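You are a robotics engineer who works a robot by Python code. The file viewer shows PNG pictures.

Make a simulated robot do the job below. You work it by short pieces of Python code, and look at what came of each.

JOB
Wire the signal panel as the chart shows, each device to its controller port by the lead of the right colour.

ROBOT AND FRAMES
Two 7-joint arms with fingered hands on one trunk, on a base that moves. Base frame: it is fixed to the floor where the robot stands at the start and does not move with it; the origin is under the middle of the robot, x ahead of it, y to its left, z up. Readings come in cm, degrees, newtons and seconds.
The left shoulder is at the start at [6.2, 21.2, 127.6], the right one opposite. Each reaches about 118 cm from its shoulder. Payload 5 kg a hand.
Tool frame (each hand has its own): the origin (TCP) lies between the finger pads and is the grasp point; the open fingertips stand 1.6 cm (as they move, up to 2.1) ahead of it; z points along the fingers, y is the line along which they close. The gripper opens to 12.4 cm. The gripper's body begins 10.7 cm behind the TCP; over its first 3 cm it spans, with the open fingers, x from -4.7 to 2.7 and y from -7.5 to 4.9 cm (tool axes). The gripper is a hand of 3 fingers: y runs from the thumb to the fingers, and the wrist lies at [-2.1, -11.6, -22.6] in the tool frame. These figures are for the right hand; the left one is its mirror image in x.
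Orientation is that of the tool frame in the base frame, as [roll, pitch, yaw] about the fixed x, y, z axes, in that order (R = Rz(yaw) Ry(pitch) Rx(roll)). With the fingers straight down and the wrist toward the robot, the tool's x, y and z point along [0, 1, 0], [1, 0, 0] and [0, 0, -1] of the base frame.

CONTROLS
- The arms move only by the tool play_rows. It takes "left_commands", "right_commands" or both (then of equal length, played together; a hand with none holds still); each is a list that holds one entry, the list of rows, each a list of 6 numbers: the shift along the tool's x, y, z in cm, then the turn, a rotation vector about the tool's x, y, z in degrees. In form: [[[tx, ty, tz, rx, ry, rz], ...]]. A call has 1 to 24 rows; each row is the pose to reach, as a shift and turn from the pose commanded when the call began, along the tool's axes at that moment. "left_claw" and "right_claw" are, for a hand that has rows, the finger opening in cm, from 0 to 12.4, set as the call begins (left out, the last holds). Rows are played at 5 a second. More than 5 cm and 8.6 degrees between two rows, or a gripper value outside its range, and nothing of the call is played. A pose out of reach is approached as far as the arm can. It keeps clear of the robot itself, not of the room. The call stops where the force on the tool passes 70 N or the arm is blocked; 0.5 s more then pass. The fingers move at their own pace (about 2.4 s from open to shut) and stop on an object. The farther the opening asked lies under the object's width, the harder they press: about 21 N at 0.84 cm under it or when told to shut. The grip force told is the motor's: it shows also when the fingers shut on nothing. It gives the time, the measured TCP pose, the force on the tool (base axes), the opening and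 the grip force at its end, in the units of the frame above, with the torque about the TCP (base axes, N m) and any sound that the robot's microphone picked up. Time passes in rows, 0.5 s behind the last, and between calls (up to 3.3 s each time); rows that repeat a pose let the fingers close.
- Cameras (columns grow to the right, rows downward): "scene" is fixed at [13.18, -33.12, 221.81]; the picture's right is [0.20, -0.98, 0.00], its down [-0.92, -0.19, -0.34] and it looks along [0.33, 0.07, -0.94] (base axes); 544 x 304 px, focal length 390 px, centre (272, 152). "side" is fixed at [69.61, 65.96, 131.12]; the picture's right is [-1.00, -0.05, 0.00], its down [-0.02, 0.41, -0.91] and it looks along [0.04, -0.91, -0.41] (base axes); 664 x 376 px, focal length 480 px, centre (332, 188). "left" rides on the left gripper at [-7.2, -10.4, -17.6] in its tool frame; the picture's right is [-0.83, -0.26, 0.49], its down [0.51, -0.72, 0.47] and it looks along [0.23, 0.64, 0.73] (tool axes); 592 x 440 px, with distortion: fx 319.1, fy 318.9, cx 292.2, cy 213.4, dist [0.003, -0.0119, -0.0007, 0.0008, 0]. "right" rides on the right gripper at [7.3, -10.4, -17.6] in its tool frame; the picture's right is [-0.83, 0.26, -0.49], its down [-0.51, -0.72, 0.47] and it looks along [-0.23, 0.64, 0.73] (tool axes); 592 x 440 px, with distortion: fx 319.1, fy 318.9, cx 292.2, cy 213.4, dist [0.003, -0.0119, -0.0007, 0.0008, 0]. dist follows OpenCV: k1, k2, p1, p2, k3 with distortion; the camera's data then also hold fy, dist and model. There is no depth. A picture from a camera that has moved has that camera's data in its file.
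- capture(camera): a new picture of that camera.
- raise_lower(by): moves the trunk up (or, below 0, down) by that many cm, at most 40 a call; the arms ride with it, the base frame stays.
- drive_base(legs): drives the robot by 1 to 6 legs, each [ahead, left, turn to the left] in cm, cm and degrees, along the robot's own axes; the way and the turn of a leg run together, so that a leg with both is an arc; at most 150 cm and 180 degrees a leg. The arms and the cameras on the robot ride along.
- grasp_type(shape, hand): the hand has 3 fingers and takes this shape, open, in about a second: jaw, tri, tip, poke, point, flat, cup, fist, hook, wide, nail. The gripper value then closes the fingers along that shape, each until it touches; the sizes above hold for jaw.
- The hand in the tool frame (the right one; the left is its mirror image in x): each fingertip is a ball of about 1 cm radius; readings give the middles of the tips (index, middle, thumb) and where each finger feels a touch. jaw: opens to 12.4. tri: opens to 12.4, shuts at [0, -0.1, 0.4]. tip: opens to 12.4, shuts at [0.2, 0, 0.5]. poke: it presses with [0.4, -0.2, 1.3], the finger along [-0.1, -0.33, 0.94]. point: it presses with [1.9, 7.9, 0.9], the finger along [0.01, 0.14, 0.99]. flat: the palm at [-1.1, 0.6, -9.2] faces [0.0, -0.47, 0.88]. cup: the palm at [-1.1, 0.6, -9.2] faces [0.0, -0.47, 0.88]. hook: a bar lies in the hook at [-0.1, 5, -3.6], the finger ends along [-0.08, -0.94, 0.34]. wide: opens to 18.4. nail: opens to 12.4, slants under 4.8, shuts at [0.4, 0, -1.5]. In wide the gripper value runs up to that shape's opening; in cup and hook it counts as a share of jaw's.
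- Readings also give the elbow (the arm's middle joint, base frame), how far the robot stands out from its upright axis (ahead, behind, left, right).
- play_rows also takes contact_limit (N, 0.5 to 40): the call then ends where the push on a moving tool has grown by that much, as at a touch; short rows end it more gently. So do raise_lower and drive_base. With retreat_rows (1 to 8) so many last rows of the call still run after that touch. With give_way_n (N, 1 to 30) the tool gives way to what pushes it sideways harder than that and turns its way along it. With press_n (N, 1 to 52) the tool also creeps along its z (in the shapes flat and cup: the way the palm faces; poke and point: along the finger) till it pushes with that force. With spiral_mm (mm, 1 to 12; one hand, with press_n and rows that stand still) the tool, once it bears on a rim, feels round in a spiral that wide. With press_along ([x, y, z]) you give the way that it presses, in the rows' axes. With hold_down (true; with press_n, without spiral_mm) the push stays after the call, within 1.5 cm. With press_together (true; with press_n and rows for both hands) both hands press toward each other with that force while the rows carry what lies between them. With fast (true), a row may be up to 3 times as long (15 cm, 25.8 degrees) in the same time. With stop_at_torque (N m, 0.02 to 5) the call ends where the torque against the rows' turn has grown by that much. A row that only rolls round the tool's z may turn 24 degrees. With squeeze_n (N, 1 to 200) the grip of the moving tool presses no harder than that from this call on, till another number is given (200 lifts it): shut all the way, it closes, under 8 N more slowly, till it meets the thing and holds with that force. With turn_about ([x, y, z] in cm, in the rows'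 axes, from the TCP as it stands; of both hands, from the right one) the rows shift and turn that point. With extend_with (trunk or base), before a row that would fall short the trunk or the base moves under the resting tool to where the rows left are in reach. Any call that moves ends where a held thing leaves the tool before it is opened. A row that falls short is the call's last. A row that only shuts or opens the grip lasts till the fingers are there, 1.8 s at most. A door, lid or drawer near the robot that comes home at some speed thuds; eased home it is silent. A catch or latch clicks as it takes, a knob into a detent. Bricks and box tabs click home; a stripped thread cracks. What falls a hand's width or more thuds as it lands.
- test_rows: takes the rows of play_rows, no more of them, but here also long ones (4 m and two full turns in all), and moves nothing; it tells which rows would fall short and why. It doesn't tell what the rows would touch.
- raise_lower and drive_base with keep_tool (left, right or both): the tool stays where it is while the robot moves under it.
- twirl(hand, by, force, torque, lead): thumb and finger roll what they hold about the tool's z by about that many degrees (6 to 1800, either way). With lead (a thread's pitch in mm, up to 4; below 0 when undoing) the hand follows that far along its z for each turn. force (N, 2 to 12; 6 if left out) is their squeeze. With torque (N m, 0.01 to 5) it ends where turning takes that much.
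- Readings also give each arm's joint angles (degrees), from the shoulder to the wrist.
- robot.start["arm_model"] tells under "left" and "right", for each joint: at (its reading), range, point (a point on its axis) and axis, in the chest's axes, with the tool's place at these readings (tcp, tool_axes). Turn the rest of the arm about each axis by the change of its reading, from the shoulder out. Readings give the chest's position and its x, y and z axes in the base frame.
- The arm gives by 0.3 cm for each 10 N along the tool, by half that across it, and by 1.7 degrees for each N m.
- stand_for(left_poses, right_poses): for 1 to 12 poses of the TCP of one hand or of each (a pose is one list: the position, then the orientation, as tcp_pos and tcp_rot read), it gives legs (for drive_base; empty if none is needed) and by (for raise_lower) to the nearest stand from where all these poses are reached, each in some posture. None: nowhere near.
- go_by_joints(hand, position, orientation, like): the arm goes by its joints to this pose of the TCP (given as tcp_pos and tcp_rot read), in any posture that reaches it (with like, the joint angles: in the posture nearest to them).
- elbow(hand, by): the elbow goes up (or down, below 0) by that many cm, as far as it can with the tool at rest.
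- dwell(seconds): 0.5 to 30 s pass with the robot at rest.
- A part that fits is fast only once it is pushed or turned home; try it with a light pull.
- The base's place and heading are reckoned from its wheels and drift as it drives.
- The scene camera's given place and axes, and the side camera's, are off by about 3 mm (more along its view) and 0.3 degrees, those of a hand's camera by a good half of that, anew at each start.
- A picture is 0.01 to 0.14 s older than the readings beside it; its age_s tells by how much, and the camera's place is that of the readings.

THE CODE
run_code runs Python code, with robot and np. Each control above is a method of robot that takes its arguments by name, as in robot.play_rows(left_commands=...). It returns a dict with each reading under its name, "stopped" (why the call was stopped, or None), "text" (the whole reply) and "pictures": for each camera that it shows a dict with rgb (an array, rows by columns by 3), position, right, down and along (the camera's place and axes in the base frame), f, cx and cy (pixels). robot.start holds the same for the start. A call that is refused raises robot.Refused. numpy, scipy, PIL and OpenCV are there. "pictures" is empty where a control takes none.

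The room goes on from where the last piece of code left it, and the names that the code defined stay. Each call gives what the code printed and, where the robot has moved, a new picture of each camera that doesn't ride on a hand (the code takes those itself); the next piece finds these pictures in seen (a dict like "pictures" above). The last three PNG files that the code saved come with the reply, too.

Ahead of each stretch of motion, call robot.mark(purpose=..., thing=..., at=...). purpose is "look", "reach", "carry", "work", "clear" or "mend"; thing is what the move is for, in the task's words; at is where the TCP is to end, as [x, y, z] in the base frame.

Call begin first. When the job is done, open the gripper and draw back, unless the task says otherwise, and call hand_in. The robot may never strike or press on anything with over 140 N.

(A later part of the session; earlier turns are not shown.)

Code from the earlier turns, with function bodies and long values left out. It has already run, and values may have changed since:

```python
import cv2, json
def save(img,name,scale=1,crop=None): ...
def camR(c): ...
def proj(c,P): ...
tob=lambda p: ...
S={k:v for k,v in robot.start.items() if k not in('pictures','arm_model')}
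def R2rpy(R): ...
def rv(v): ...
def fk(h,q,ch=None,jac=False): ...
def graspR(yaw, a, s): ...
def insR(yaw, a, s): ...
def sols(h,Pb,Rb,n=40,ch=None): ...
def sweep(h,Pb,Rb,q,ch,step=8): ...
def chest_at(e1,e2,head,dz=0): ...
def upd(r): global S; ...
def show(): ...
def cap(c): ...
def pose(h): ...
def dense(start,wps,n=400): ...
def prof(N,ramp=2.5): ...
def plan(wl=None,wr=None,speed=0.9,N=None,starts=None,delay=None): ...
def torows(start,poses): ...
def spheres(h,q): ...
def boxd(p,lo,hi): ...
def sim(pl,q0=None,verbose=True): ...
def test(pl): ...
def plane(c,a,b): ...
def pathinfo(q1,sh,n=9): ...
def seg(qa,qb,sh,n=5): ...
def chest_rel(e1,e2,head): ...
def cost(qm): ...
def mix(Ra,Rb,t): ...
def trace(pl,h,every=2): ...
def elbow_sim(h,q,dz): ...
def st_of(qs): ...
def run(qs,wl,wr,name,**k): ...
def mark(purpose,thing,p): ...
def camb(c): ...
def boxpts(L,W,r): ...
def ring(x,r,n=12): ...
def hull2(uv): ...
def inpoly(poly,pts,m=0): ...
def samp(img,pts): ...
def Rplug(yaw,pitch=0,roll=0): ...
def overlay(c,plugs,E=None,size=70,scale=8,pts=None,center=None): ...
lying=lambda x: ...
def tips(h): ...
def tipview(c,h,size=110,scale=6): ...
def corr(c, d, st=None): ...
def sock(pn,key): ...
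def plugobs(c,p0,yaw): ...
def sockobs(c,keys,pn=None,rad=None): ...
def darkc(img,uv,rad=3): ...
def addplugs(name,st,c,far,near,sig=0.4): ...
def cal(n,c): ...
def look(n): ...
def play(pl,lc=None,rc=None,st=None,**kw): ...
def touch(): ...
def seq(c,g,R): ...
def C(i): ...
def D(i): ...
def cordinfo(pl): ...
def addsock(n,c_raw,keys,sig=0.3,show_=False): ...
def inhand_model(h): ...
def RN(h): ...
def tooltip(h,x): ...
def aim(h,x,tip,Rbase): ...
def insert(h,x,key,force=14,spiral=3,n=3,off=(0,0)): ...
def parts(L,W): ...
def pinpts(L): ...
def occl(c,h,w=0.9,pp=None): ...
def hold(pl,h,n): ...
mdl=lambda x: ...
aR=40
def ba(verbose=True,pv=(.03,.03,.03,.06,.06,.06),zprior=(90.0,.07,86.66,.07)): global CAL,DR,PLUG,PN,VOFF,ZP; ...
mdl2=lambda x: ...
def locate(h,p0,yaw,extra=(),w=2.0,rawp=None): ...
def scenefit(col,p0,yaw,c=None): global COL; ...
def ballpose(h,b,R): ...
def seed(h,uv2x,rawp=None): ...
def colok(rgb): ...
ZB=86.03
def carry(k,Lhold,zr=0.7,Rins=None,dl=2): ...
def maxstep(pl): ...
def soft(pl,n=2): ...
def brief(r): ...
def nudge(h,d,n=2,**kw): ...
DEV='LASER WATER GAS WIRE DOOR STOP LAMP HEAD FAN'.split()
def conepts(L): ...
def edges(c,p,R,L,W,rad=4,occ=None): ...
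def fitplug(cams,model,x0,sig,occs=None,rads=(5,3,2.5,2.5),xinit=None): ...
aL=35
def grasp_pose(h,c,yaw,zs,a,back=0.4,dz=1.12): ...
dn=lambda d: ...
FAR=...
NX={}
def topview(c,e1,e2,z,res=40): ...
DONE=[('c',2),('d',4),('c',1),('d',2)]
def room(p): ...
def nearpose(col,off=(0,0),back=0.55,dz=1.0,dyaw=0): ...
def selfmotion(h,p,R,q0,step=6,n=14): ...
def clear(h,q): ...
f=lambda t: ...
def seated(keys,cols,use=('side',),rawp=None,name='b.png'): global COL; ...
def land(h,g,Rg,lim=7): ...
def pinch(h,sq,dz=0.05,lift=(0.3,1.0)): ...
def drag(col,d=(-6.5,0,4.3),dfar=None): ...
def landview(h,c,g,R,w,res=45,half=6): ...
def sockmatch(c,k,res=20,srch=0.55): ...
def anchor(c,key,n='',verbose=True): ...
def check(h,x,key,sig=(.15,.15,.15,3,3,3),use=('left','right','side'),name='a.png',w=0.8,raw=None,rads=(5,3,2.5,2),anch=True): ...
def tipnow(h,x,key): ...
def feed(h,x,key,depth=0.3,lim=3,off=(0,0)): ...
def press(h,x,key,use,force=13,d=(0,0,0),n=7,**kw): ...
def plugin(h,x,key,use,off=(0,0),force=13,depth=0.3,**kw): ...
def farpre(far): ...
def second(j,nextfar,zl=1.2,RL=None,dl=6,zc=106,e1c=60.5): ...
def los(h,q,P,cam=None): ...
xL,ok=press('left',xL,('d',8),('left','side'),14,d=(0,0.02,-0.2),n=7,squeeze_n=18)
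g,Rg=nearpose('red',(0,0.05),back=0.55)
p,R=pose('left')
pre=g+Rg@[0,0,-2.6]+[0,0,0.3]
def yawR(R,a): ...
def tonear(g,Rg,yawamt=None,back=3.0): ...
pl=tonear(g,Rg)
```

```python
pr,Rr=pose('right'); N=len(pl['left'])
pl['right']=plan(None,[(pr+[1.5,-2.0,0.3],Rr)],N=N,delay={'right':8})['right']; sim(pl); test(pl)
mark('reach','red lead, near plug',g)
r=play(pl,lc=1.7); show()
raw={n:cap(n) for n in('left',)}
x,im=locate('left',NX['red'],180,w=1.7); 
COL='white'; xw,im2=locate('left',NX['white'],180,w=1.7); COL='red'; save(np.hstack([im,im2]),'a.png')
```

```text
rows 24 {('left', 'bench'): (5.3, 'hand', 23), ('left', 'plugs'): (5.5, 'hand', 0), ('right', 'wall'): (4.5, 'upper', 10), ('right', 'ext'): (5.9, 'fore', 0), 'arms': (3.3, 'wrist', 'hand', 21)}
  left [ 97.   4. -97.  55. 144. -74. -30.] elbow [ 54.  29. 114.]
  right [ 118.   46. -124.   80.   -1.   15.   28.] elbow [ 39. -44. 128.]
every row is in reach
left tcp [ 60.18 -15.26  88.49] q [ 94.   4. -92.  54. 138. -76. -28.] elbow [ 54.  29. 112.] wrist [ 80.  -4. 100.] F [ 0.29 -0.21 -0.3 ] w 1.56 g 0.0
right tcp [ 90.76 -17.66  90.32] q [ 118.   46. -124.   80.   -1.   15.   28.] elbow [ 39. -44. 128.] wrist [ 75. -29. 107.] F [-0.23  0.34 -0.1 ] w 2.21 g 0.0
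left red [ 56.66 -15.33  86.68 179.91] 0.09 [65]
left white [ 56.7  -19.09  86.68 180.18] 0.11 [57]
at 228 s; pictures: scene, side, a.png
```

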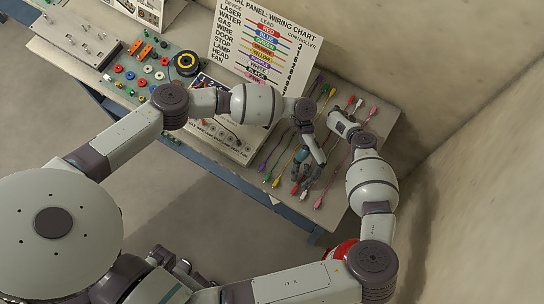

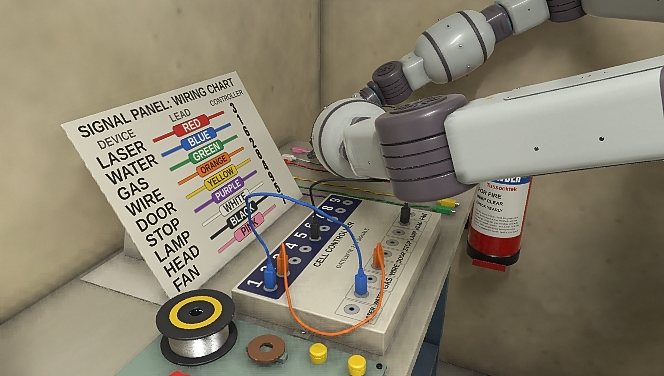

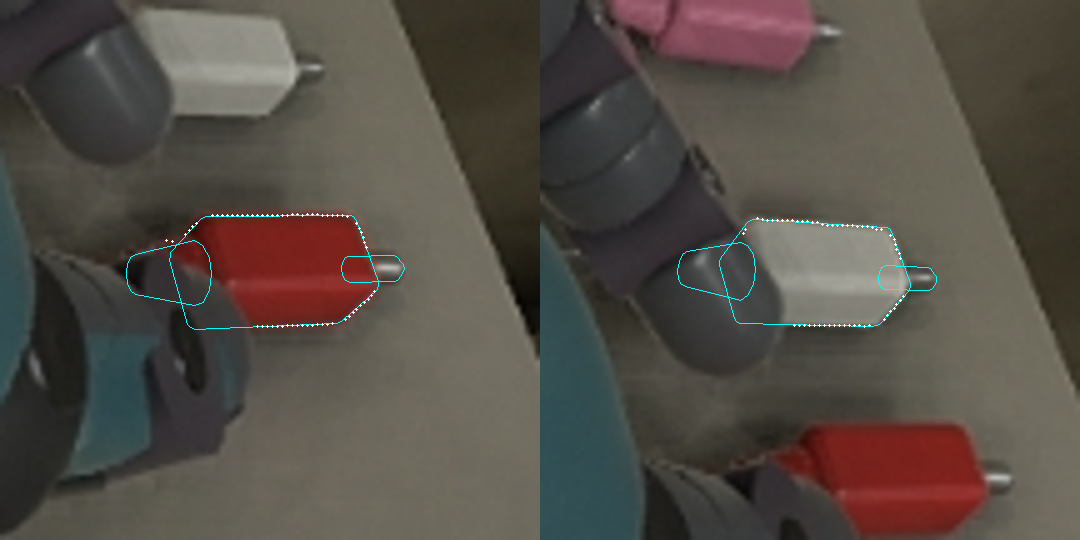

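```python
NX['red']=x
def land2(h,g,Rg,push,lim=7,clr=0.2):
    push=np.array([0,push,0.]); ex=np.sign(push)*clr
    rows=[(g+Rg@[0,0,-1.3]+[0,0,0.45],Rg),(g+[0,0,0.42],Rg),(g+push+ex+[0,0,0.38],Rg),(g+push+ex*0.5+[0,0,0.2],Rg),(g+push,Rg)]
    r=play({h:rows},contact_limit=lim); p,R=pose(h); print('tcp-g',p-g-push,'F',tob(S[h+'_wrist_force']),'tips z',tips(h)[[0,2],2]-ZB,S.get(h+'_touch')); return r
g,Rg=nearpose('red',(0,0.05),back=0.55)
mark('reach','red lead, near plug',g+[0,0.5,0])
r=land2('left',g,Rg,0.5)
raw={n:cap(n) for n in('left',)}
x,im=locate('left',NX['red']+[0,0.5,0,0],180,w=1.7); save(im,'a.png'); print(grasp_pose('left',x,180,ZB,aL,back=0.55,dz=1.0)[0]-pose('left')[0])
```

```text
tcp-g [ 0.13 -0.18  0.06] F [-0.31 -0.33  0.1 ] tips z [1.21 1.15] None
left red [ 56.8  -15.03  86.68 178.77] 0.15 [52]
[ 0.01 -0.07 -0.06]
at 231 s; pictures: scene, side, a.png
```

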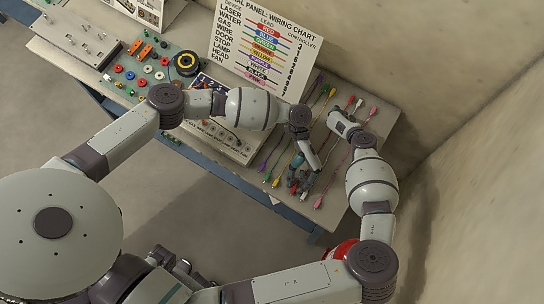

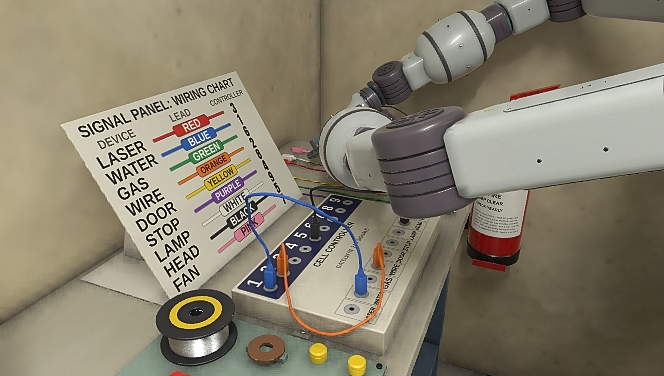

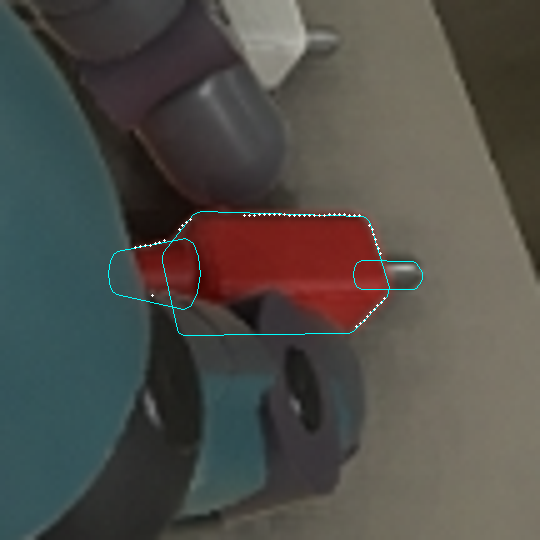

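```python
def settle(h,d=0.2,lim=3.5):
    p,R=pose(h); r=play({h:[(p-[0,0,d*0.5],R),(p-[0,0,d],R)]},contact_limit=lim); print('F',tob(S[h+'_wrist_force']),'tips z',tips(h)[[0,2],2]-ZB,S.get(h+'_touch'))
def nails(h):
    t=S.get(h+'_touch'); return bool(t) and any(v is not None and v[2]>1.2 for v in t)
settle('left',0.2,5)
if nails('left'):
    r=pinch('left',12); show()
    xL,raw=check('left',[0.9,-0.1,-0.7,0,0,-2],('d',1),sig=(.3,.15,.2,8,5,5),use=('left',),w=0.8,anch=False)
```

```text
NOTE stopped in row 2 (left hand): the force on the tool changed by as much as was asked; the commanded pose now lies on the row's line, as far along as the tool got ["stopped in row 2 (left hand): the force on the tool changed by as much as was asked; the commanded pose now lies on the row's line, as far along as the tool got"]
F [-0.38  0.18  2.4 ] tips z [1.06 1.2 ] [[0.53, 1.96, 1.46], None, [0.77, -2.12, 1.5]]
['time_s: 233.5']
w  g 5.6 F [-0.1   0.28  0.5 ] [[-0.33, 1.47, 0.56], [1.28, -0.44, -6.82], [0.03, -1.52, 0.43]] [[-0.17, 0.71, 0.5], None, [-0.06, -0.62, 0.41]]
left tcp [ 57.75 -14.97  88.23] q [ 93.   6. -91.  61. 136. -74. -25.] elbow [ 53.  32. 111.] wrist [ 77.  -4. 100.] F [-0.1   0.28  0.5 ] w 0.59 g 5.6
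right tcp [ 90.74 -17.63  90.36] q [ 118.   46. -124.   80.   -1.   15.   28.] elbow [ 39. -44. 128.] wrist [ 75. -29. 107.] F [-0.61  0.2  -0.9 ] w 2.21 g 0.1
left x [ 1.   -0.04 -0.47 19.91  0.4  -3.68] rms 0.28 n [39] axis [-1.    0.06 -0.01] tip-sock [ -6.41 -51.61  -2.25]
at 233 s; pictures: scene, side, a.png
```

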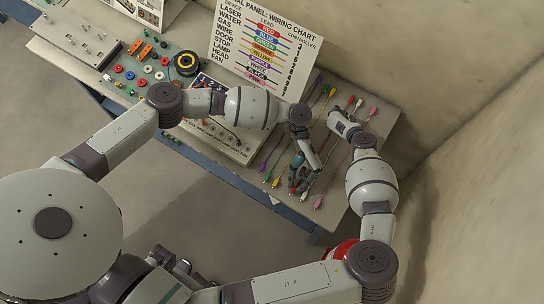

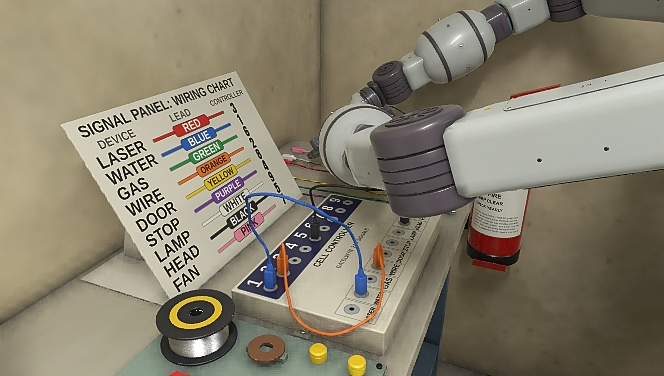

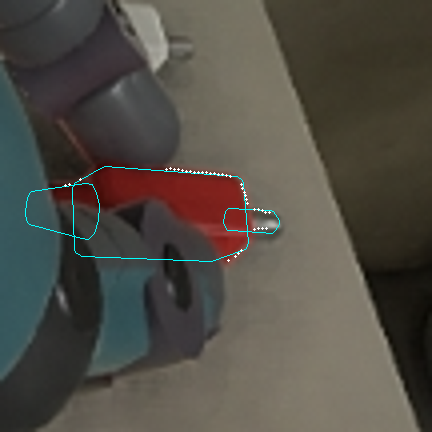

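```python
xL,_=check('left',[0.9,-0.1,-0.7,6,0,-3],('d',1),sig=(.3,.08,.15,2,3,4),use=('left',),w=0.8,anch=False,raw=raw,name='c.png')
def drag(col,d=(-5.8,0,4.3),dfar=None):
    p,R=pose('left'); d=np.array(d,float); far=np.array(FAR[col])+(dfar if dfar is not None else [d[0]-0.7,0])
    pre,RgR=farpre(far); pr,Rr=pose('right')
    wl=[(p+[d[0]*.25,d[1]*.15,d[2]*.5],R),(p+d,R)]
    pl=soft(plan(wl,[((pr+pre)/2+[0,0,0.2],mix(Rr,RgR,.5)),(pre,RgR)],N=7)); sim(pl); print(maxstep(pl)); test(pl); return pl,far
def farlook(far,w=1.9):
    global raw
    raw={n:cap(n) for n in('right',)}; best=None
    for d in((0,0),(-1,0),(1,0),(0,0.8),(0,-0.8)):
        cs=[dict(cal('right',raw['right']),pin=False)]; P0=np.array([far[0]+d[0],far[1]+d[1],ZB+.65])
        x,rms,E=fitplug(cs,lying,list(P0)+[0],[.8,.8,.03,10],{0:occl(cs[0],'right',w,P0)},rads=(8,5,3,2.5)); n=len(E[0][0])
        if best is None or n-30*rms>best[0]: best=(n-30*rms,x,rms,n,E)
    _,x,rms,n,E=best; print('far',x,round(rms,2),n); gR,RgR=grasp_pose('right',x,x[3],ZB,aR,back=0.6,dz=1.03)
    save(np.hstack([overlay(cs[0],[lying(x)[:2]],E[0],108,5),landview('right',cs[0],gR,RgR,w)[:540,:540]]),'a.png'); return x,gR,RgR
pl,far=drag('red')
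mark('carry','red lead',pl['left'][-1][0])
r=play(pl); show(); touch()
XF,gR,RgR=farlook(far); save(raw['right']['rgb'],'b.png',1.3)
```

```text
left x [ 1.05 -0.06 -0.51  5.98  3.47 -5.58] rms 0.12 n [48] axis [-0.99  0.1  -0.06] tip-sock [ -6.45 -51.5   -2.39]
rows 8 {('left', 'bench'): (4.9, 'hand', 0), ('left', 'plugs'): (4.1, 'fore', 0), ('right', 'wall'): (4.8, 'upper', 0), 'arms': (5.1, 'fore', 'hand', 0)}
  left [ 95.  11. -92.  76. 135. -66. -17.] elbow [ 54.  36. 112.]
  right [ 118.   46. -123.   83.   -1.   12.   28.] elbow [ 39. -44. 128.]
0.31
every row is in reach
left tcp [ 52.08 -14.81  92.6 ] q [ 95.  11. -91.  76. 135. -67. -17.] elbow [ 54.  36. 112.] wrist [ 72.  -4. 105.] F [-0.62 -0.33  0.3 ] w 0.59 g 5.1
right tcp [ 90.2  -15.64  90.37] q [ 118.   46. -123.   83.   -1.   12.   28.] elbow [ 39. -44. 128.] wrist [ 74. -27. 107.] F [ 0.74 -0.26  0.  ] w 2.21 g 0.1
   left_torque: [-0.01, -0.01, -0.01]
   left_fingertips: [[-0.33, 1.47, 0.56], [1.31, -0.23, -7.0], [0.03, -1.52, 0.43]]
   left_touch: [[-0.24, 0.75, 0.45], -, [-0.07, -0.62, 0.39]]
   right_torque: [-0.03, -0.02, 0.02]
   right_fingertips: [[0.1, 1.91, 0.48], [-1.34, -0.5, -5.74], [0.1, -2.05, 0.31]]
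far [ 93.19 -16.08  86.68   0.11] 0.16 71
at 236 s; pictures: scene, side, c.png, a.png, b.png
```

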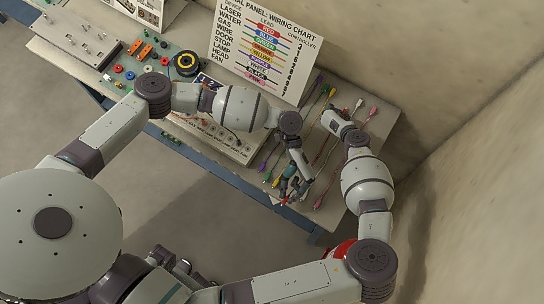

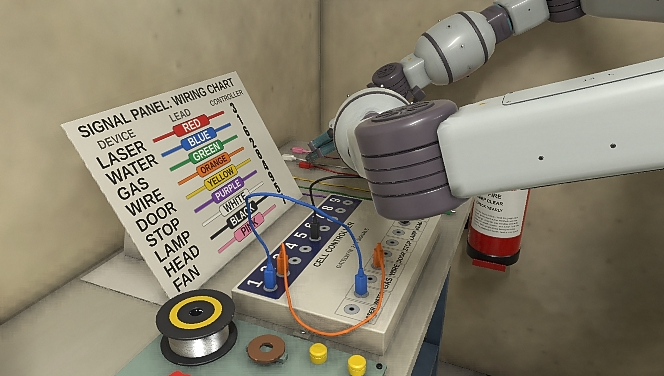

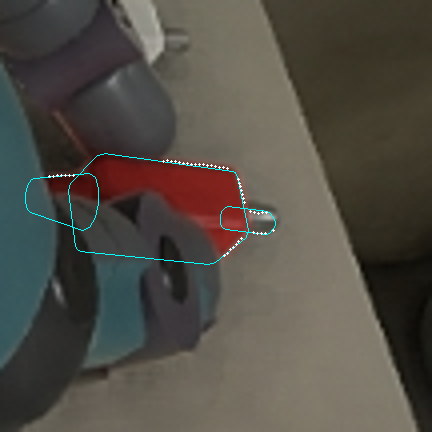

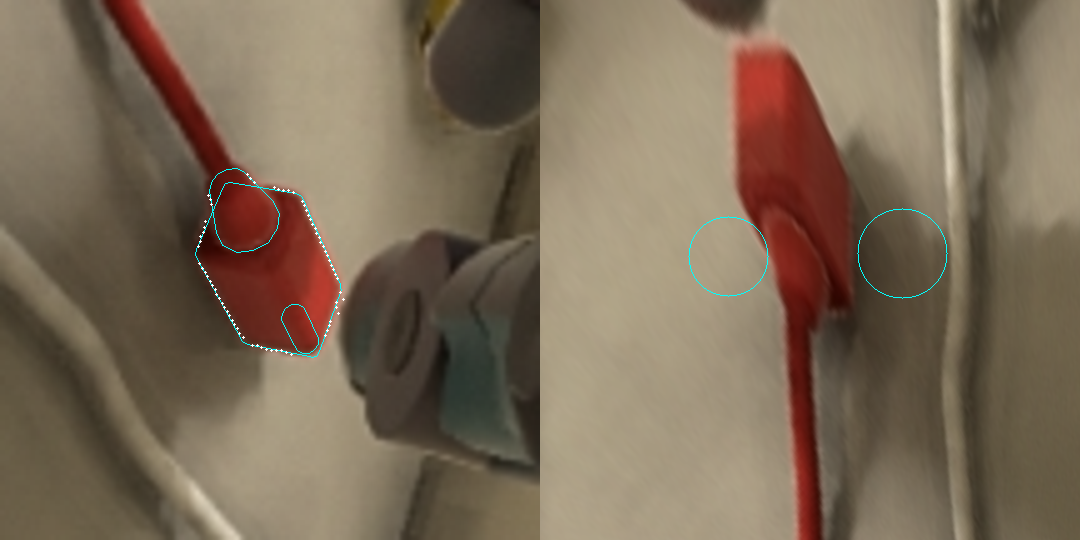

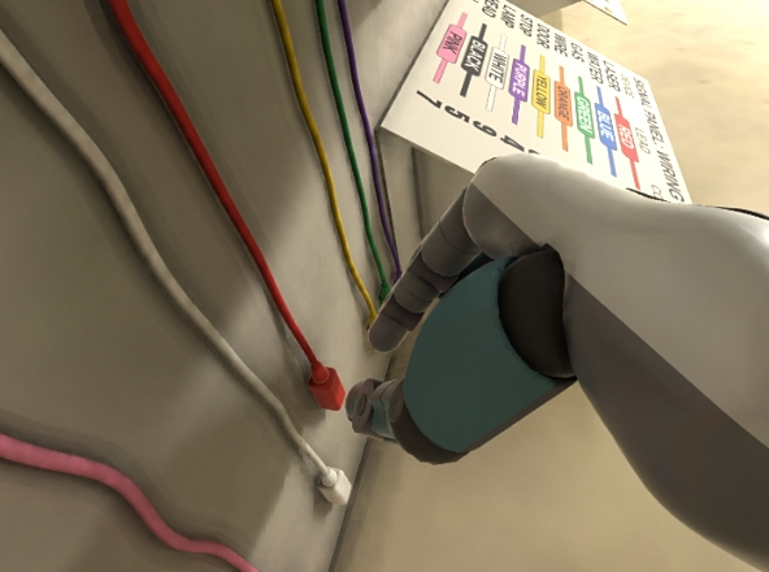

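```python
mark('reach','red lead, far plug',gR)
r=land('right',gR+[0,0.05,-0.03],RgR)
raw={n:cap(n) for n in('right',)}
x,im=locate('right',XF,XF[3],w=1.9); save(im,'b.png'); e=grasp_pose('right',x,x[3],ZB,aR,back=0.6,dz=1.03)[0]-pose('right')[0]; print(e)
if not nails('right'): settle('right',0.2,5)
if nails('right') and abs(e[0])<0.35 and abs(e[1])<0.3:
    r=pinch('right',None,dz=0.08); show()
    xR,raw=check('right',[0.8,0.1,-0.95,0,0,0],('c',3),sig=(.2,.1,.2,4,4,4),use=('right',),w=0.8,anch=False)
    pl,tg=carry(3,C(3)+[-9,13,19],zr=1.3); pl=soft(pl); sim(pl); print(maxstep(pl)); test(pl); cordinfo(pl)
```

```text
tcp-g [ 0.02 -0.02  0.16] F [0.49 0.39 3.3 ] tips z [1.17 1.25] [[0.66, 2.07, 1.6], None, None]
right red [ 93.38 -15.94  86.7   -6.12] 0.39 [46]
[ 0.18  0.21 -0.13]
['time_s: 239.9']
w  g 9.1 F [-0.29  0.21 -0.5 ] [[0.28, 1.44, 0.49], [-1.18, -0.36, -7.21], [0.02, -1.38, 0.31]] [[0.22, 0.85, 0.48], None, [0.09, -0.63, 0.43]]
left tcp [ 52.05 -14.81  92.61] q [ 95.  11. -91.  76. 135. -67. -17.] elbow [ 54.  36. 112.] wrist [ 72.  -4. 105.] F [ 0.26  0.74 -0.2 ] w 0.59 g 5.3
right tcp [ 92.23 -15.87  88.37] q [ 114.   44. -120.   77.   -1.   15.   27.] elbow [ 40. -42. 126.] wrist [ 76. -27. 105.] F [-0.29  0.21 -0.5 ] w 0.91 g 9.1
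right x [ 0.82  0.12 -0.69 -0.05 -0.57  0.02] rms 0.13 n [20] axis [ 1.   -0.    0.01] tip-sock [ 22.25 -44.92  -2.28]
rows 22 {('right', 'plugs'): (4.0, 'hand', 21), 'arms': (2.9, 'hand', 'cam', 5)}
  left [109.  87. -83. 125. 103. -43. -66.] elbow [ 18.  80. 128.]
  right [ 111.   24. -108.  104.   31.  -38.  125.] elbow [ 50. -28. 124.]
0.9
every row is in reach
  gap,low [(33, 84), (30, 88), (26, 91), (21, 92), (18, 94), (17, 95), (18, 96), (19, 97), (20, 96), (20, 92), (22, 90)]
at 240 s; pictures: scene, side, b.png, a.png
```

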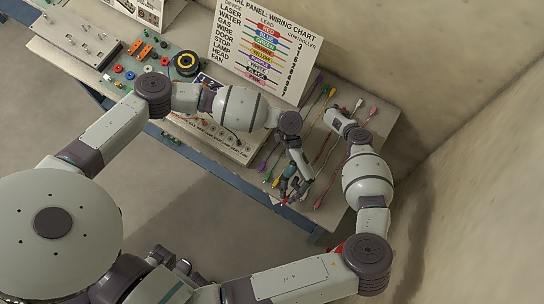

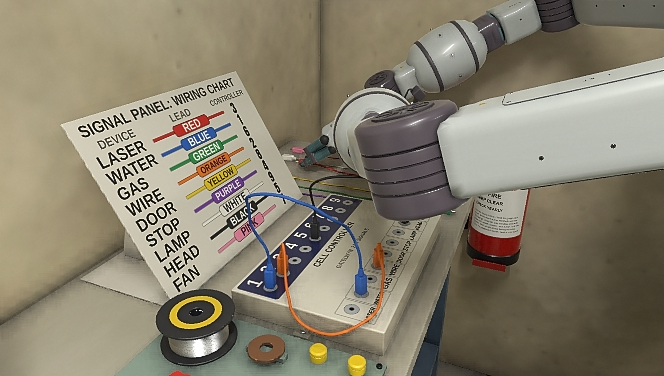

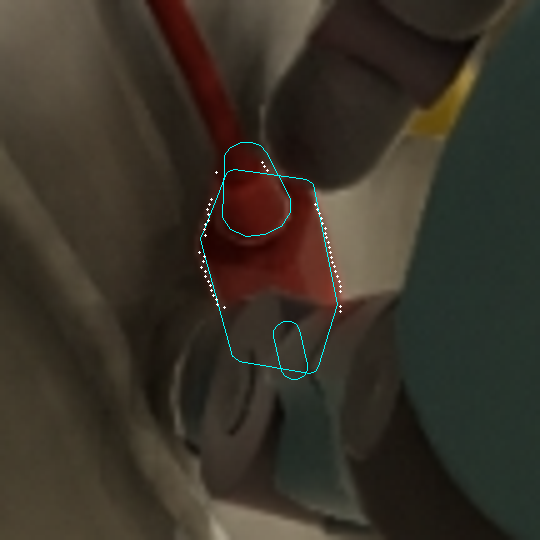

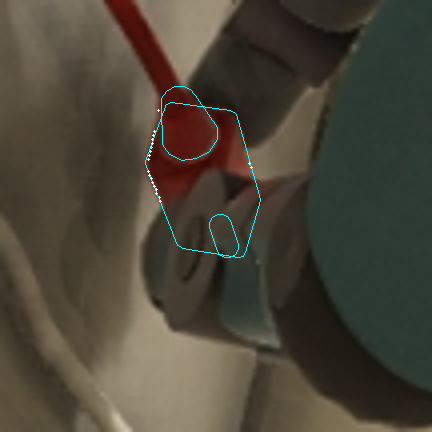

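```python
mark('carry','red lead to port 3',tg[0])
r=play(pl); show(); touch()
xR,raw=check('right',xR,('c',3),sig=(.2,.15,.2,4,5,5),use=('right','left','side'),w=0.8)
```

```text
left tcp [ 63.98  42.05 109.06] q [106.  88. -81. 125. 103. -43. -66.] elbow [ 17.  80. 128.] wrist [ 53.  54. 129.] F [0.73 0.05 0.1 ] w 0.65 g 5.7
right tcp [72.94 28.52 94.44] q [ 110.   24. -108.  104.   31.  -38.  124.] elbow [ 50. -28. 124.] wrist [ 62.  12. 110.] F [ 0.02  0.54 -0.3 ] w 0.96 g 9.6
   left_torque: [-0.01, -0.01, 0.01]
   left_fingertips: [[-0.28, 1.44, 0.62], [1.31, -0.23, -7.0], [-0.16, -1.48, 0.43]]
   left_touch: [[-0.12, 0.77, 0.51], -, [-0.03, -0.73, 0.39]]
   right_torque: [-0.03, -0.03, 0.01]
   right_fingertips: [[0.28, 1.44, 0.49], [-1.18, -0.36, -7.21], [-0.13, -1.43, 0.33]]
   right_touch: [[0.24, 0.84, 0.42], -, [-0.03, -0.62, 0.3]]
   right anchor [-0.13 -0.07] n 1 sd [0. 0.]
   left anchor [-0.11 -0.19] n 3 sd [0.02 0.01]
   side anchor [-0.06  0.05] n 3 sd [0.   0.01]
right x [ 0.84  0.06 -0.78 -0.78  0.98  2.84] rms 0.16 n [18, 25, 18] axis [ 0.05  0.03 -1.  ] tip-sock [0.04 0.28 1.22]
at 245 s; pictures: scene, side, a.png
```

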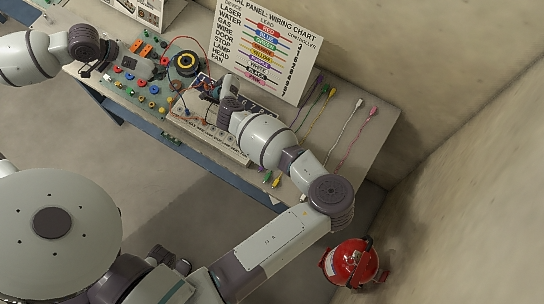

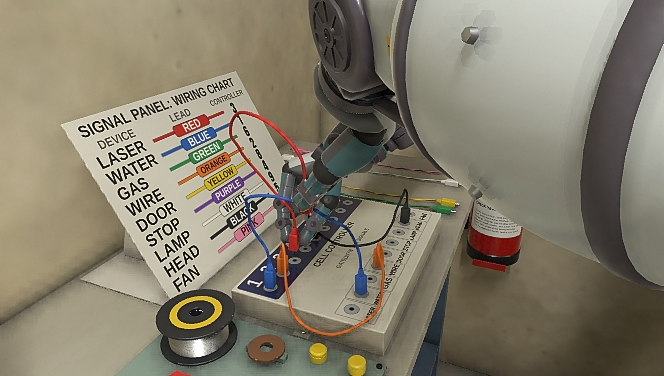

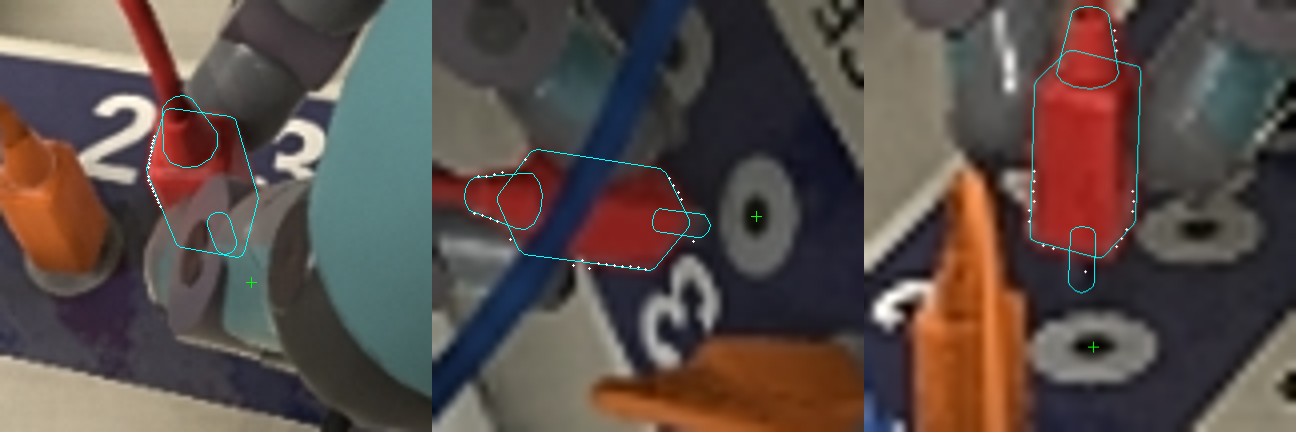

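```python
def plugin(h,x,key,use,off=(0,0),force=14,depth=0.3,n=11,bias=(0,0),**kw):
    mark('work',COL+' plug into '+(('port %d'%key[1]) if key[0]=='c' else DEV[key[1]-1]),aim(h,x,sock(PN,key)-[0,0,1],pose(h)[1])[0])
    feed(h,x,key,depth,off=off)
    x2,raw=check(h,x,key,sig=(.2,.15,.15,4,5,5),use=use,name='b.png')
    e,ax=tipnow(h,x2,key); tilt=np.degrees(np.arccos(-ax[2]))
    if tilt>5 or e[2]>-0.04 or np.linalg.norm(e[:2]-off)>0.25: print('HOLD: tilt',round(tilt,1),e); return x2,False
    d=np.clip(ax[:2]*1.5-e[:2]*0.7,-.15,.15)+bias
    return press(h,x2,key,use,force,d=(d[0],d[1],-0.2),n=n,**kw)
xR,ok=plugin('right',xR,('c',3),('right','left','side')); print(ok)
```

```text
NOTE stopped in row 6 (right hand): the force on the tool changed by as much as was asked; the commanded pose now lies on the row's line, as far along as the tool got ["stopped in row 6 (right hand): the force on the tool changed by as much as was asked; the commanded pose now lies on the row's line, as far along as the tool got"]
fed: tip-sock [ 0.09 -0.07 -0.2 ] F [0.34 0.23 0.5 ] g 17.3
   right anchor [-0.06  0.01] n 1 sd [0. 0.]
   left anchor [-0.12 -0.19] n 2 sd [0.02 0.01]
   side no socket seen
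right x [ 0.88  0.07 -0.84 -5.96  1.12  4.96] rms 0.11 n [18, 23, 29] axis [ 0.03  0.01 -1.  ] tip-sock [ 0.12 -0.08 -0.24]
['time_s: 249.7', 'heard: snap']
tcp [73.03 28.18 92.06] F [ 0.97 -1.78 13.4 ] g 20.8 tilt [-0.64  3.02  0.19]
   right no socket seen
   left anchor [-0.06 -0.05] n 2 sd [0.02 0.03]
   side anchor [-0.05  0.04] n 1 sd [0. 0.]
right x [ 0.65  0.3  -0.94 -0.98  3.02  5.14] rms 0.3 n [22, 27, 34] axis [ 0.04  0.04 -1.  ] tip-sock [ 0.18  0.06 -1.  ]
True
at 250 s; pictures: scene, side, b.png, a.png
```

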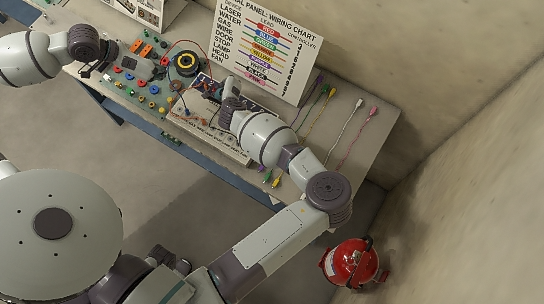

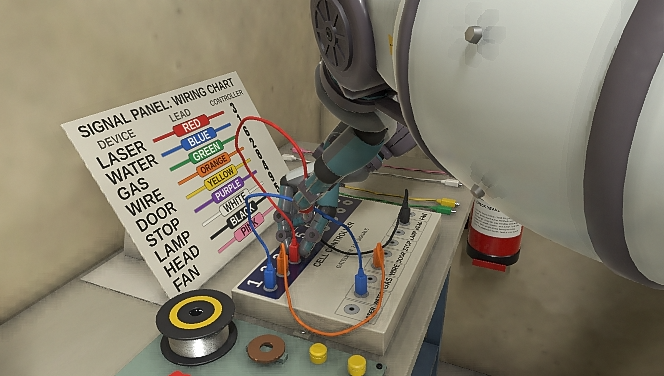

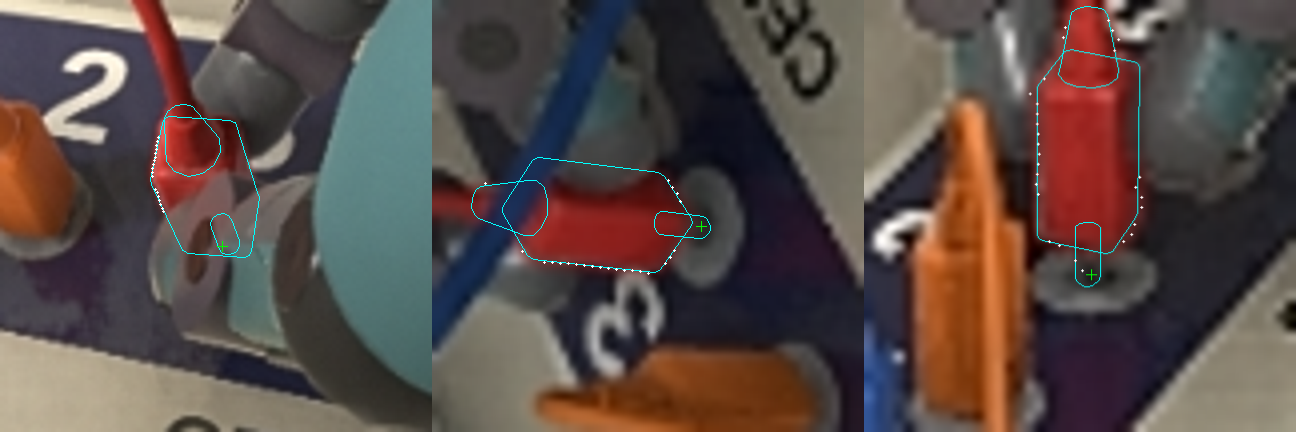

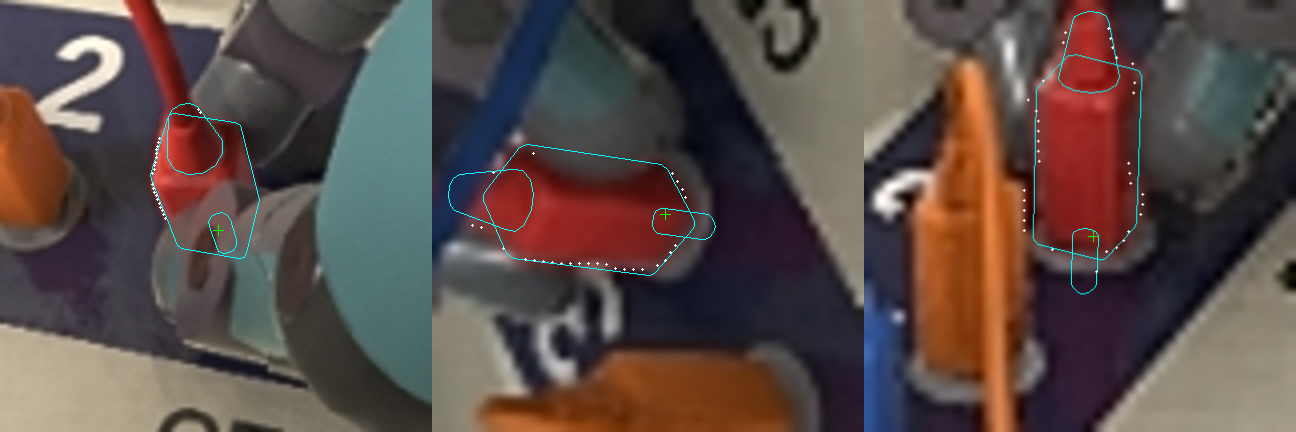

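```python
DONE.append(('c',3))
xL2,raw=check('left',xL,('d',1),sig=(.3,.1,.15,3,5,5),use=('left','side','scene'),w=0.8,anch=False,raw={n:cap(n) for n in('left','side','scene')})
for yaw in(-90,-70,-110,-20):
    tg_=aim('left',xL,D(1)+[0,0,1.3],insR(yaw,aL,-1)); q=sim(plan([tg_],None),verbose=False)['left']; print(yaw,q.round(),tob(fk('left',q)[2][3]).round(),los('left',q,D(1)+[0,0,1.5]))
save(raw['scene']['rgb'],'b.png',6,crop=(150,40,290,160))
```

```text
left x [ 1.08 -0.08 -0.53  6.18  1.47 -4.07] rms 0.16 n [43, 7, 0] axis [ 0.03  0.07 -1.  ] tip-sock [ 3.81  5.34 15.56]
-90 [ 96.  85. -91. 128.  95. -26. -63.] [ 19.  80. 125.] (3.2, 'hand')
-70 [ 94.  84. -90. 135.  45. -31.  -4.] [ 20.  80. 125.] (5.1, 'hand')
-110 [  96.   82.  -88.  119.  124.  -41. -102.] [ 21.  79. 124.] (-0.3, 'fore')
-20 [ 92.  66. -88. 140.  19. -87.  53.] [ 32.  74. 119.] (8.6, 'upper')
at 250 s; pictures: a.png, b.png
```

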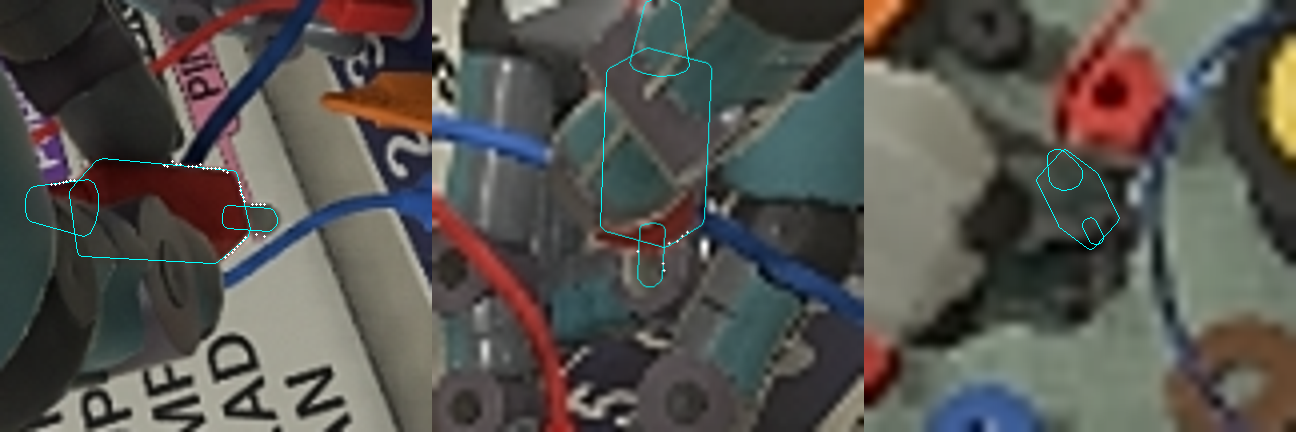

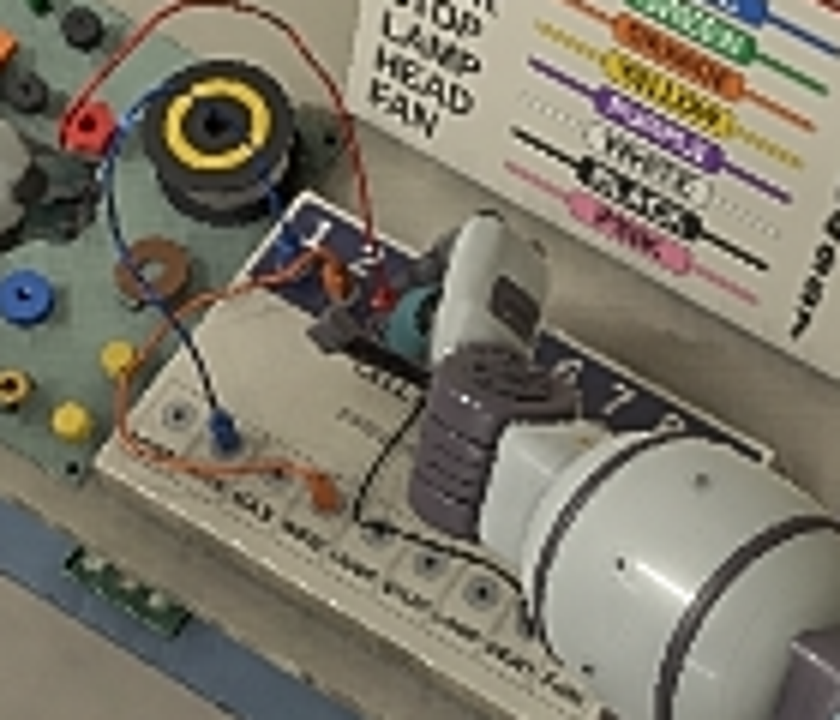

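```python
from scipy import ndimage as ndi
def colmask(img,col):
    im=img.astype(float); s=im.sum(-1)+1e-6; r,g_,b=[im[...,i]/s for i in range(3)]; lum=s/3
    if col=='blue': m=(b>0.42)&(r<0.27)&(g_>r+0.02)
    elif col=='red': m=(r>0.48)&(g_<0.26)&(abs(g_-b)<0.06)
    elif col=='orange': m=(r>0.47)&(g_>b+0.08)&(g_<0.37)
    elif col=='black': m=(lum<ndi.grey_closing(lum,size=(5,5))*0.72)
    elif col=='purple': m=(b>0.37)&(g_<0.27)&(r>0.27)&(lum>40)
    elif col=='green': m=(g_>0.40)&(r<0.29)
    elif col=='yellow': m=(b<0.2)&(g_>0.36)&(r>0.4)
    elif col=='pink': m=(r>0.40)&(b>g_)&(lum>70)&(b>0.26)
    elif col=='white': m=(lum>ndi.grey_opening(lum,size=(5,5))*1.15)
    return m
def carve(col,cams,box=((52,84),(-2,56),(89.5,112)),res=0.3,tol=1.1):
    G=np.stack(np.meshgrid(*[np.arange(a,b,res) for a,b in box],indexing='ij'),-1).reshape(-1,3); ok=np.ones(len(G),bool)
    for c in cams:
        dt=ndi.distance_transform_edt(~colmask(c['rgb'],col)); uv=proj(c,G[ok]); d=ndi.map_coordinates(dt,[uv[:,1]-.5,uv[:,0]-.5],order=1,cval=99)
        i=np.where(ok)[0]; ok[i[d>tol*0.6]]=False
    return G[ok]
import matplotlib
```

```text
Traceback (most recent call last):
  File "code138", line 20, in <module>
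    import matplotlib
ModuleNotFoundError: No module named 'matplotlib'
at 250 s; pictures: none, as the robot has not moved
```

```python
BGR=dict(blue=(60,110,255),red=(255,40,40),orange=(255,150,0),black=(200,200,200),purple=(180,80,255),green=(0,220,80),yellow=(255,255,0),pink=(255,150,200),white=(255,255,255))
def cordmap(cols,rawp,use=('scene','side'),name='b.png',sc=16):
    cams=[cal(n,rawp[n]) for n in use]; H,W=32*sc,58*sc; top=np.zeros((H,W,3),np.uint8); fr=np.zeros((24*sc,W,3),np.uint8); out={}
    P2=lambda p:(int((56-p[1])*sc),int((84-p[0])*sc)); P3=lambda p:(int((56-p[1])*sc),int((112-p[2])*sc))
    for k in[(r_,i) for r_ in'cd' for i in range(1,10)]:
        cv2.circle(top,P2(sock(PN,k)),int(1.1*sc),(90,90,90),1); cv2.circle(fr,P3(sock(PN,k)),4,(90,90,90),1)
    for col in cols:
        G=carve(col,cams); out[col]=G
        for p in G: cv2.circle(top,P2(p),1,BGR[col],-1); cv2.circle(fr,P3(p),1,BGR[col],-1)
        seen_=[]
        for p in G[np.random.RandomState(0).permutation(len(G))]:
            if all(np.linalg.norm(p-q)>3.5 for q in seen_): seen_.append(p); cv2.putText(top,'%.0f'%(p[2]-90),P2(p),cv2.FONT_HERSHEY_SIMPLEX,0.5,(255,255,255),1)
    save(np.vstack([top,fr]),name); return out
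CM=cordmap(['blue','red','orange','black'],raw)
```

```text
at 250 s; pictures: b.png
```

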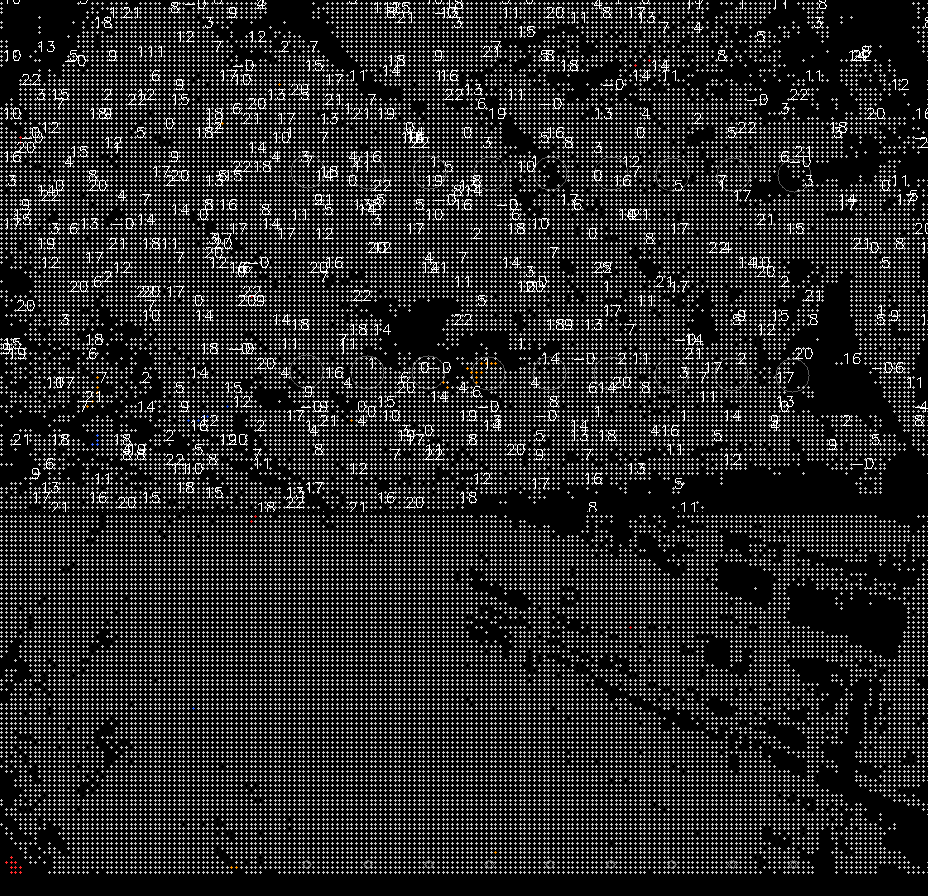

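```python
def rayd(c,uv):
    x=(np.asarray(uv,float)-[c['cx'],c['cy']])/[c['f'],c.get('fy',c['f'])]; d=np.c_[x,np.ones(len(x))]@camR(c); return d/np.linalg.norm(d,axis=1,keepdims=True)
def polytri(c1,p1,c2,p2,n=200):
    p2=np.array(p2,float); t=np.linspace(0,len(p2)-1,n); q=np.c_[np.interp(t,range(len(p2)),p2[:,0]),np.interp(t,range(len(p2)),p2[:,1])]
    D1=rayd(c1,p1); D2=rayd(c2,q); o1,o2=np.array(c1['position']),np.array(c2['position'])
    for k,d1 in enumerate(D1):
        nn=np.cross(d1,D2); nn/=np.linalg.norm(nn,axis=1,keepdims=True); e=nn@(o2-o1); idx=np.where(e[:-1]*e[1:]<=0)[0]; res=[]
        for i in (idx if len(idx) else [abs(e).argmin()]):
            s=np.linalg.lstsq(np.c_[d1,-D2[i]],o2-o1,rcond=None)[0]; res.append((o1+d1*s[0]).round(1).tolist()+[round(t[i],1)]+([] if len(idx) else ['miss %.1f'%abs(e[i])]))
        print(k,res)
cS,cD=cal('scene',raw['scene']),cal('side',raw['side'])
sc6=lambda L:np.array(L)/6+[150,40]
print('blue'); polytri(cS,sc6([(215,395),(195,355),(160,305),(120,250),(103,195),(125,130),(165,90)]),cD,[(361,270),(358,250),(345,228),(325,212),(300,200),(270,194),(250,197),(245,210),(255,232),(268,255)])
print('black'); polytri(cS,sc6([(415,410),(375,465),(360,520),(400,535),(450,552),(500,575),(525,595)]),cD,[(322,238),(335,250),(352,255),(370,252),(388,240),(397,222),(403,205),(406,190)])
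print('orange'); polytri(cS,sc6([(290,470),(240,470),(180,468),(130,445),(122,400),(150,340),(200,305)]),cD,[(380,245),(382,280),(376,310),(355,328),(325,333),(300,322),(288,300),(285,270),(283,245)])
save(raw['side']['rgb'],'b.png',3.5,crop=(210,100,460,350))
```

```text
blue
0 [[61.3, 32.9, 95.8, np.float64(0.7)]]
1 [[61.9, 34.1, 98.8, np.float64(1.4)]]
2 [[62.5, 36.1, 101.9, np.float64(2.1)]]
3 [[63.3, 38.8, 104.6, np.float64(2.8)]]
4 [[65.0, 40.6, 106.5, np.float64(3.6)]]
5 [[68.8, 41.6, 107.4, np.float64(4.8)], [70.4, 44.0, 103.3, np.float64(8.0)]]
6 [[72.5, 41.7, 106.6, np.float64(6.0), 'miss 0.1']]
black
0 [[68.5, 24.2, 90.4, np.float64(0.9)]]
1 [[64.1, 24.2, 90.5, np.float64(2.4)]]
2 [[59.1, 21.0, 95.6, np.float64(5.0), 'miss 0.1']]
3 [[60.3, 19.3, 93.1, np.float64(4.5)], [59.6, 18.5, 95.4, np.float64(5.3)]]
4 [[62.0, 17.4, 89.4, np.float64(3.8)], [59.8, 14.9, 96.9, np.float64(6.4)]]
5 [[62.8, 14.4, 87.7, np.float64(3.8)], [60.5, 12.0, 95.6, np.float64(6.4)]]
6 [[62.0, 11.9, 89.3, np.float64(4.6)], [61.4, 11.4, 91.3, np.float64(5.2)]]
orange
0 [[60.1, 27.0, 94.1, np.float64(0.1)], [63.6, 32.1, 81.8, np.float64(3.3)]]
1 [[58.8, 30.1, 92.9, np.float64(0.6)], [61.2, 33.8, 84.3, np.float64(3.0)]]
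2 [[57.9, 34.7, 89.7, np.float64(1.9)], [58.0, 35.0, 89.1, np.float64(2.1)]]
3 [[57.1, 37.5, 91.3, np.float64(2.0), 'miss 0.1']]
4 [[57.3, 36.0, 98.8, np.float64(0.3)], [59.8, 40.5, 89.9, np.float64(3.2)]]
5 [[64.2, 41.7, 89.4, np.float64(4.5)]]
6 [[67.7, 40.3, 89.9, np.float64(5.5)]]
at 250 s; pictures: b.png
```

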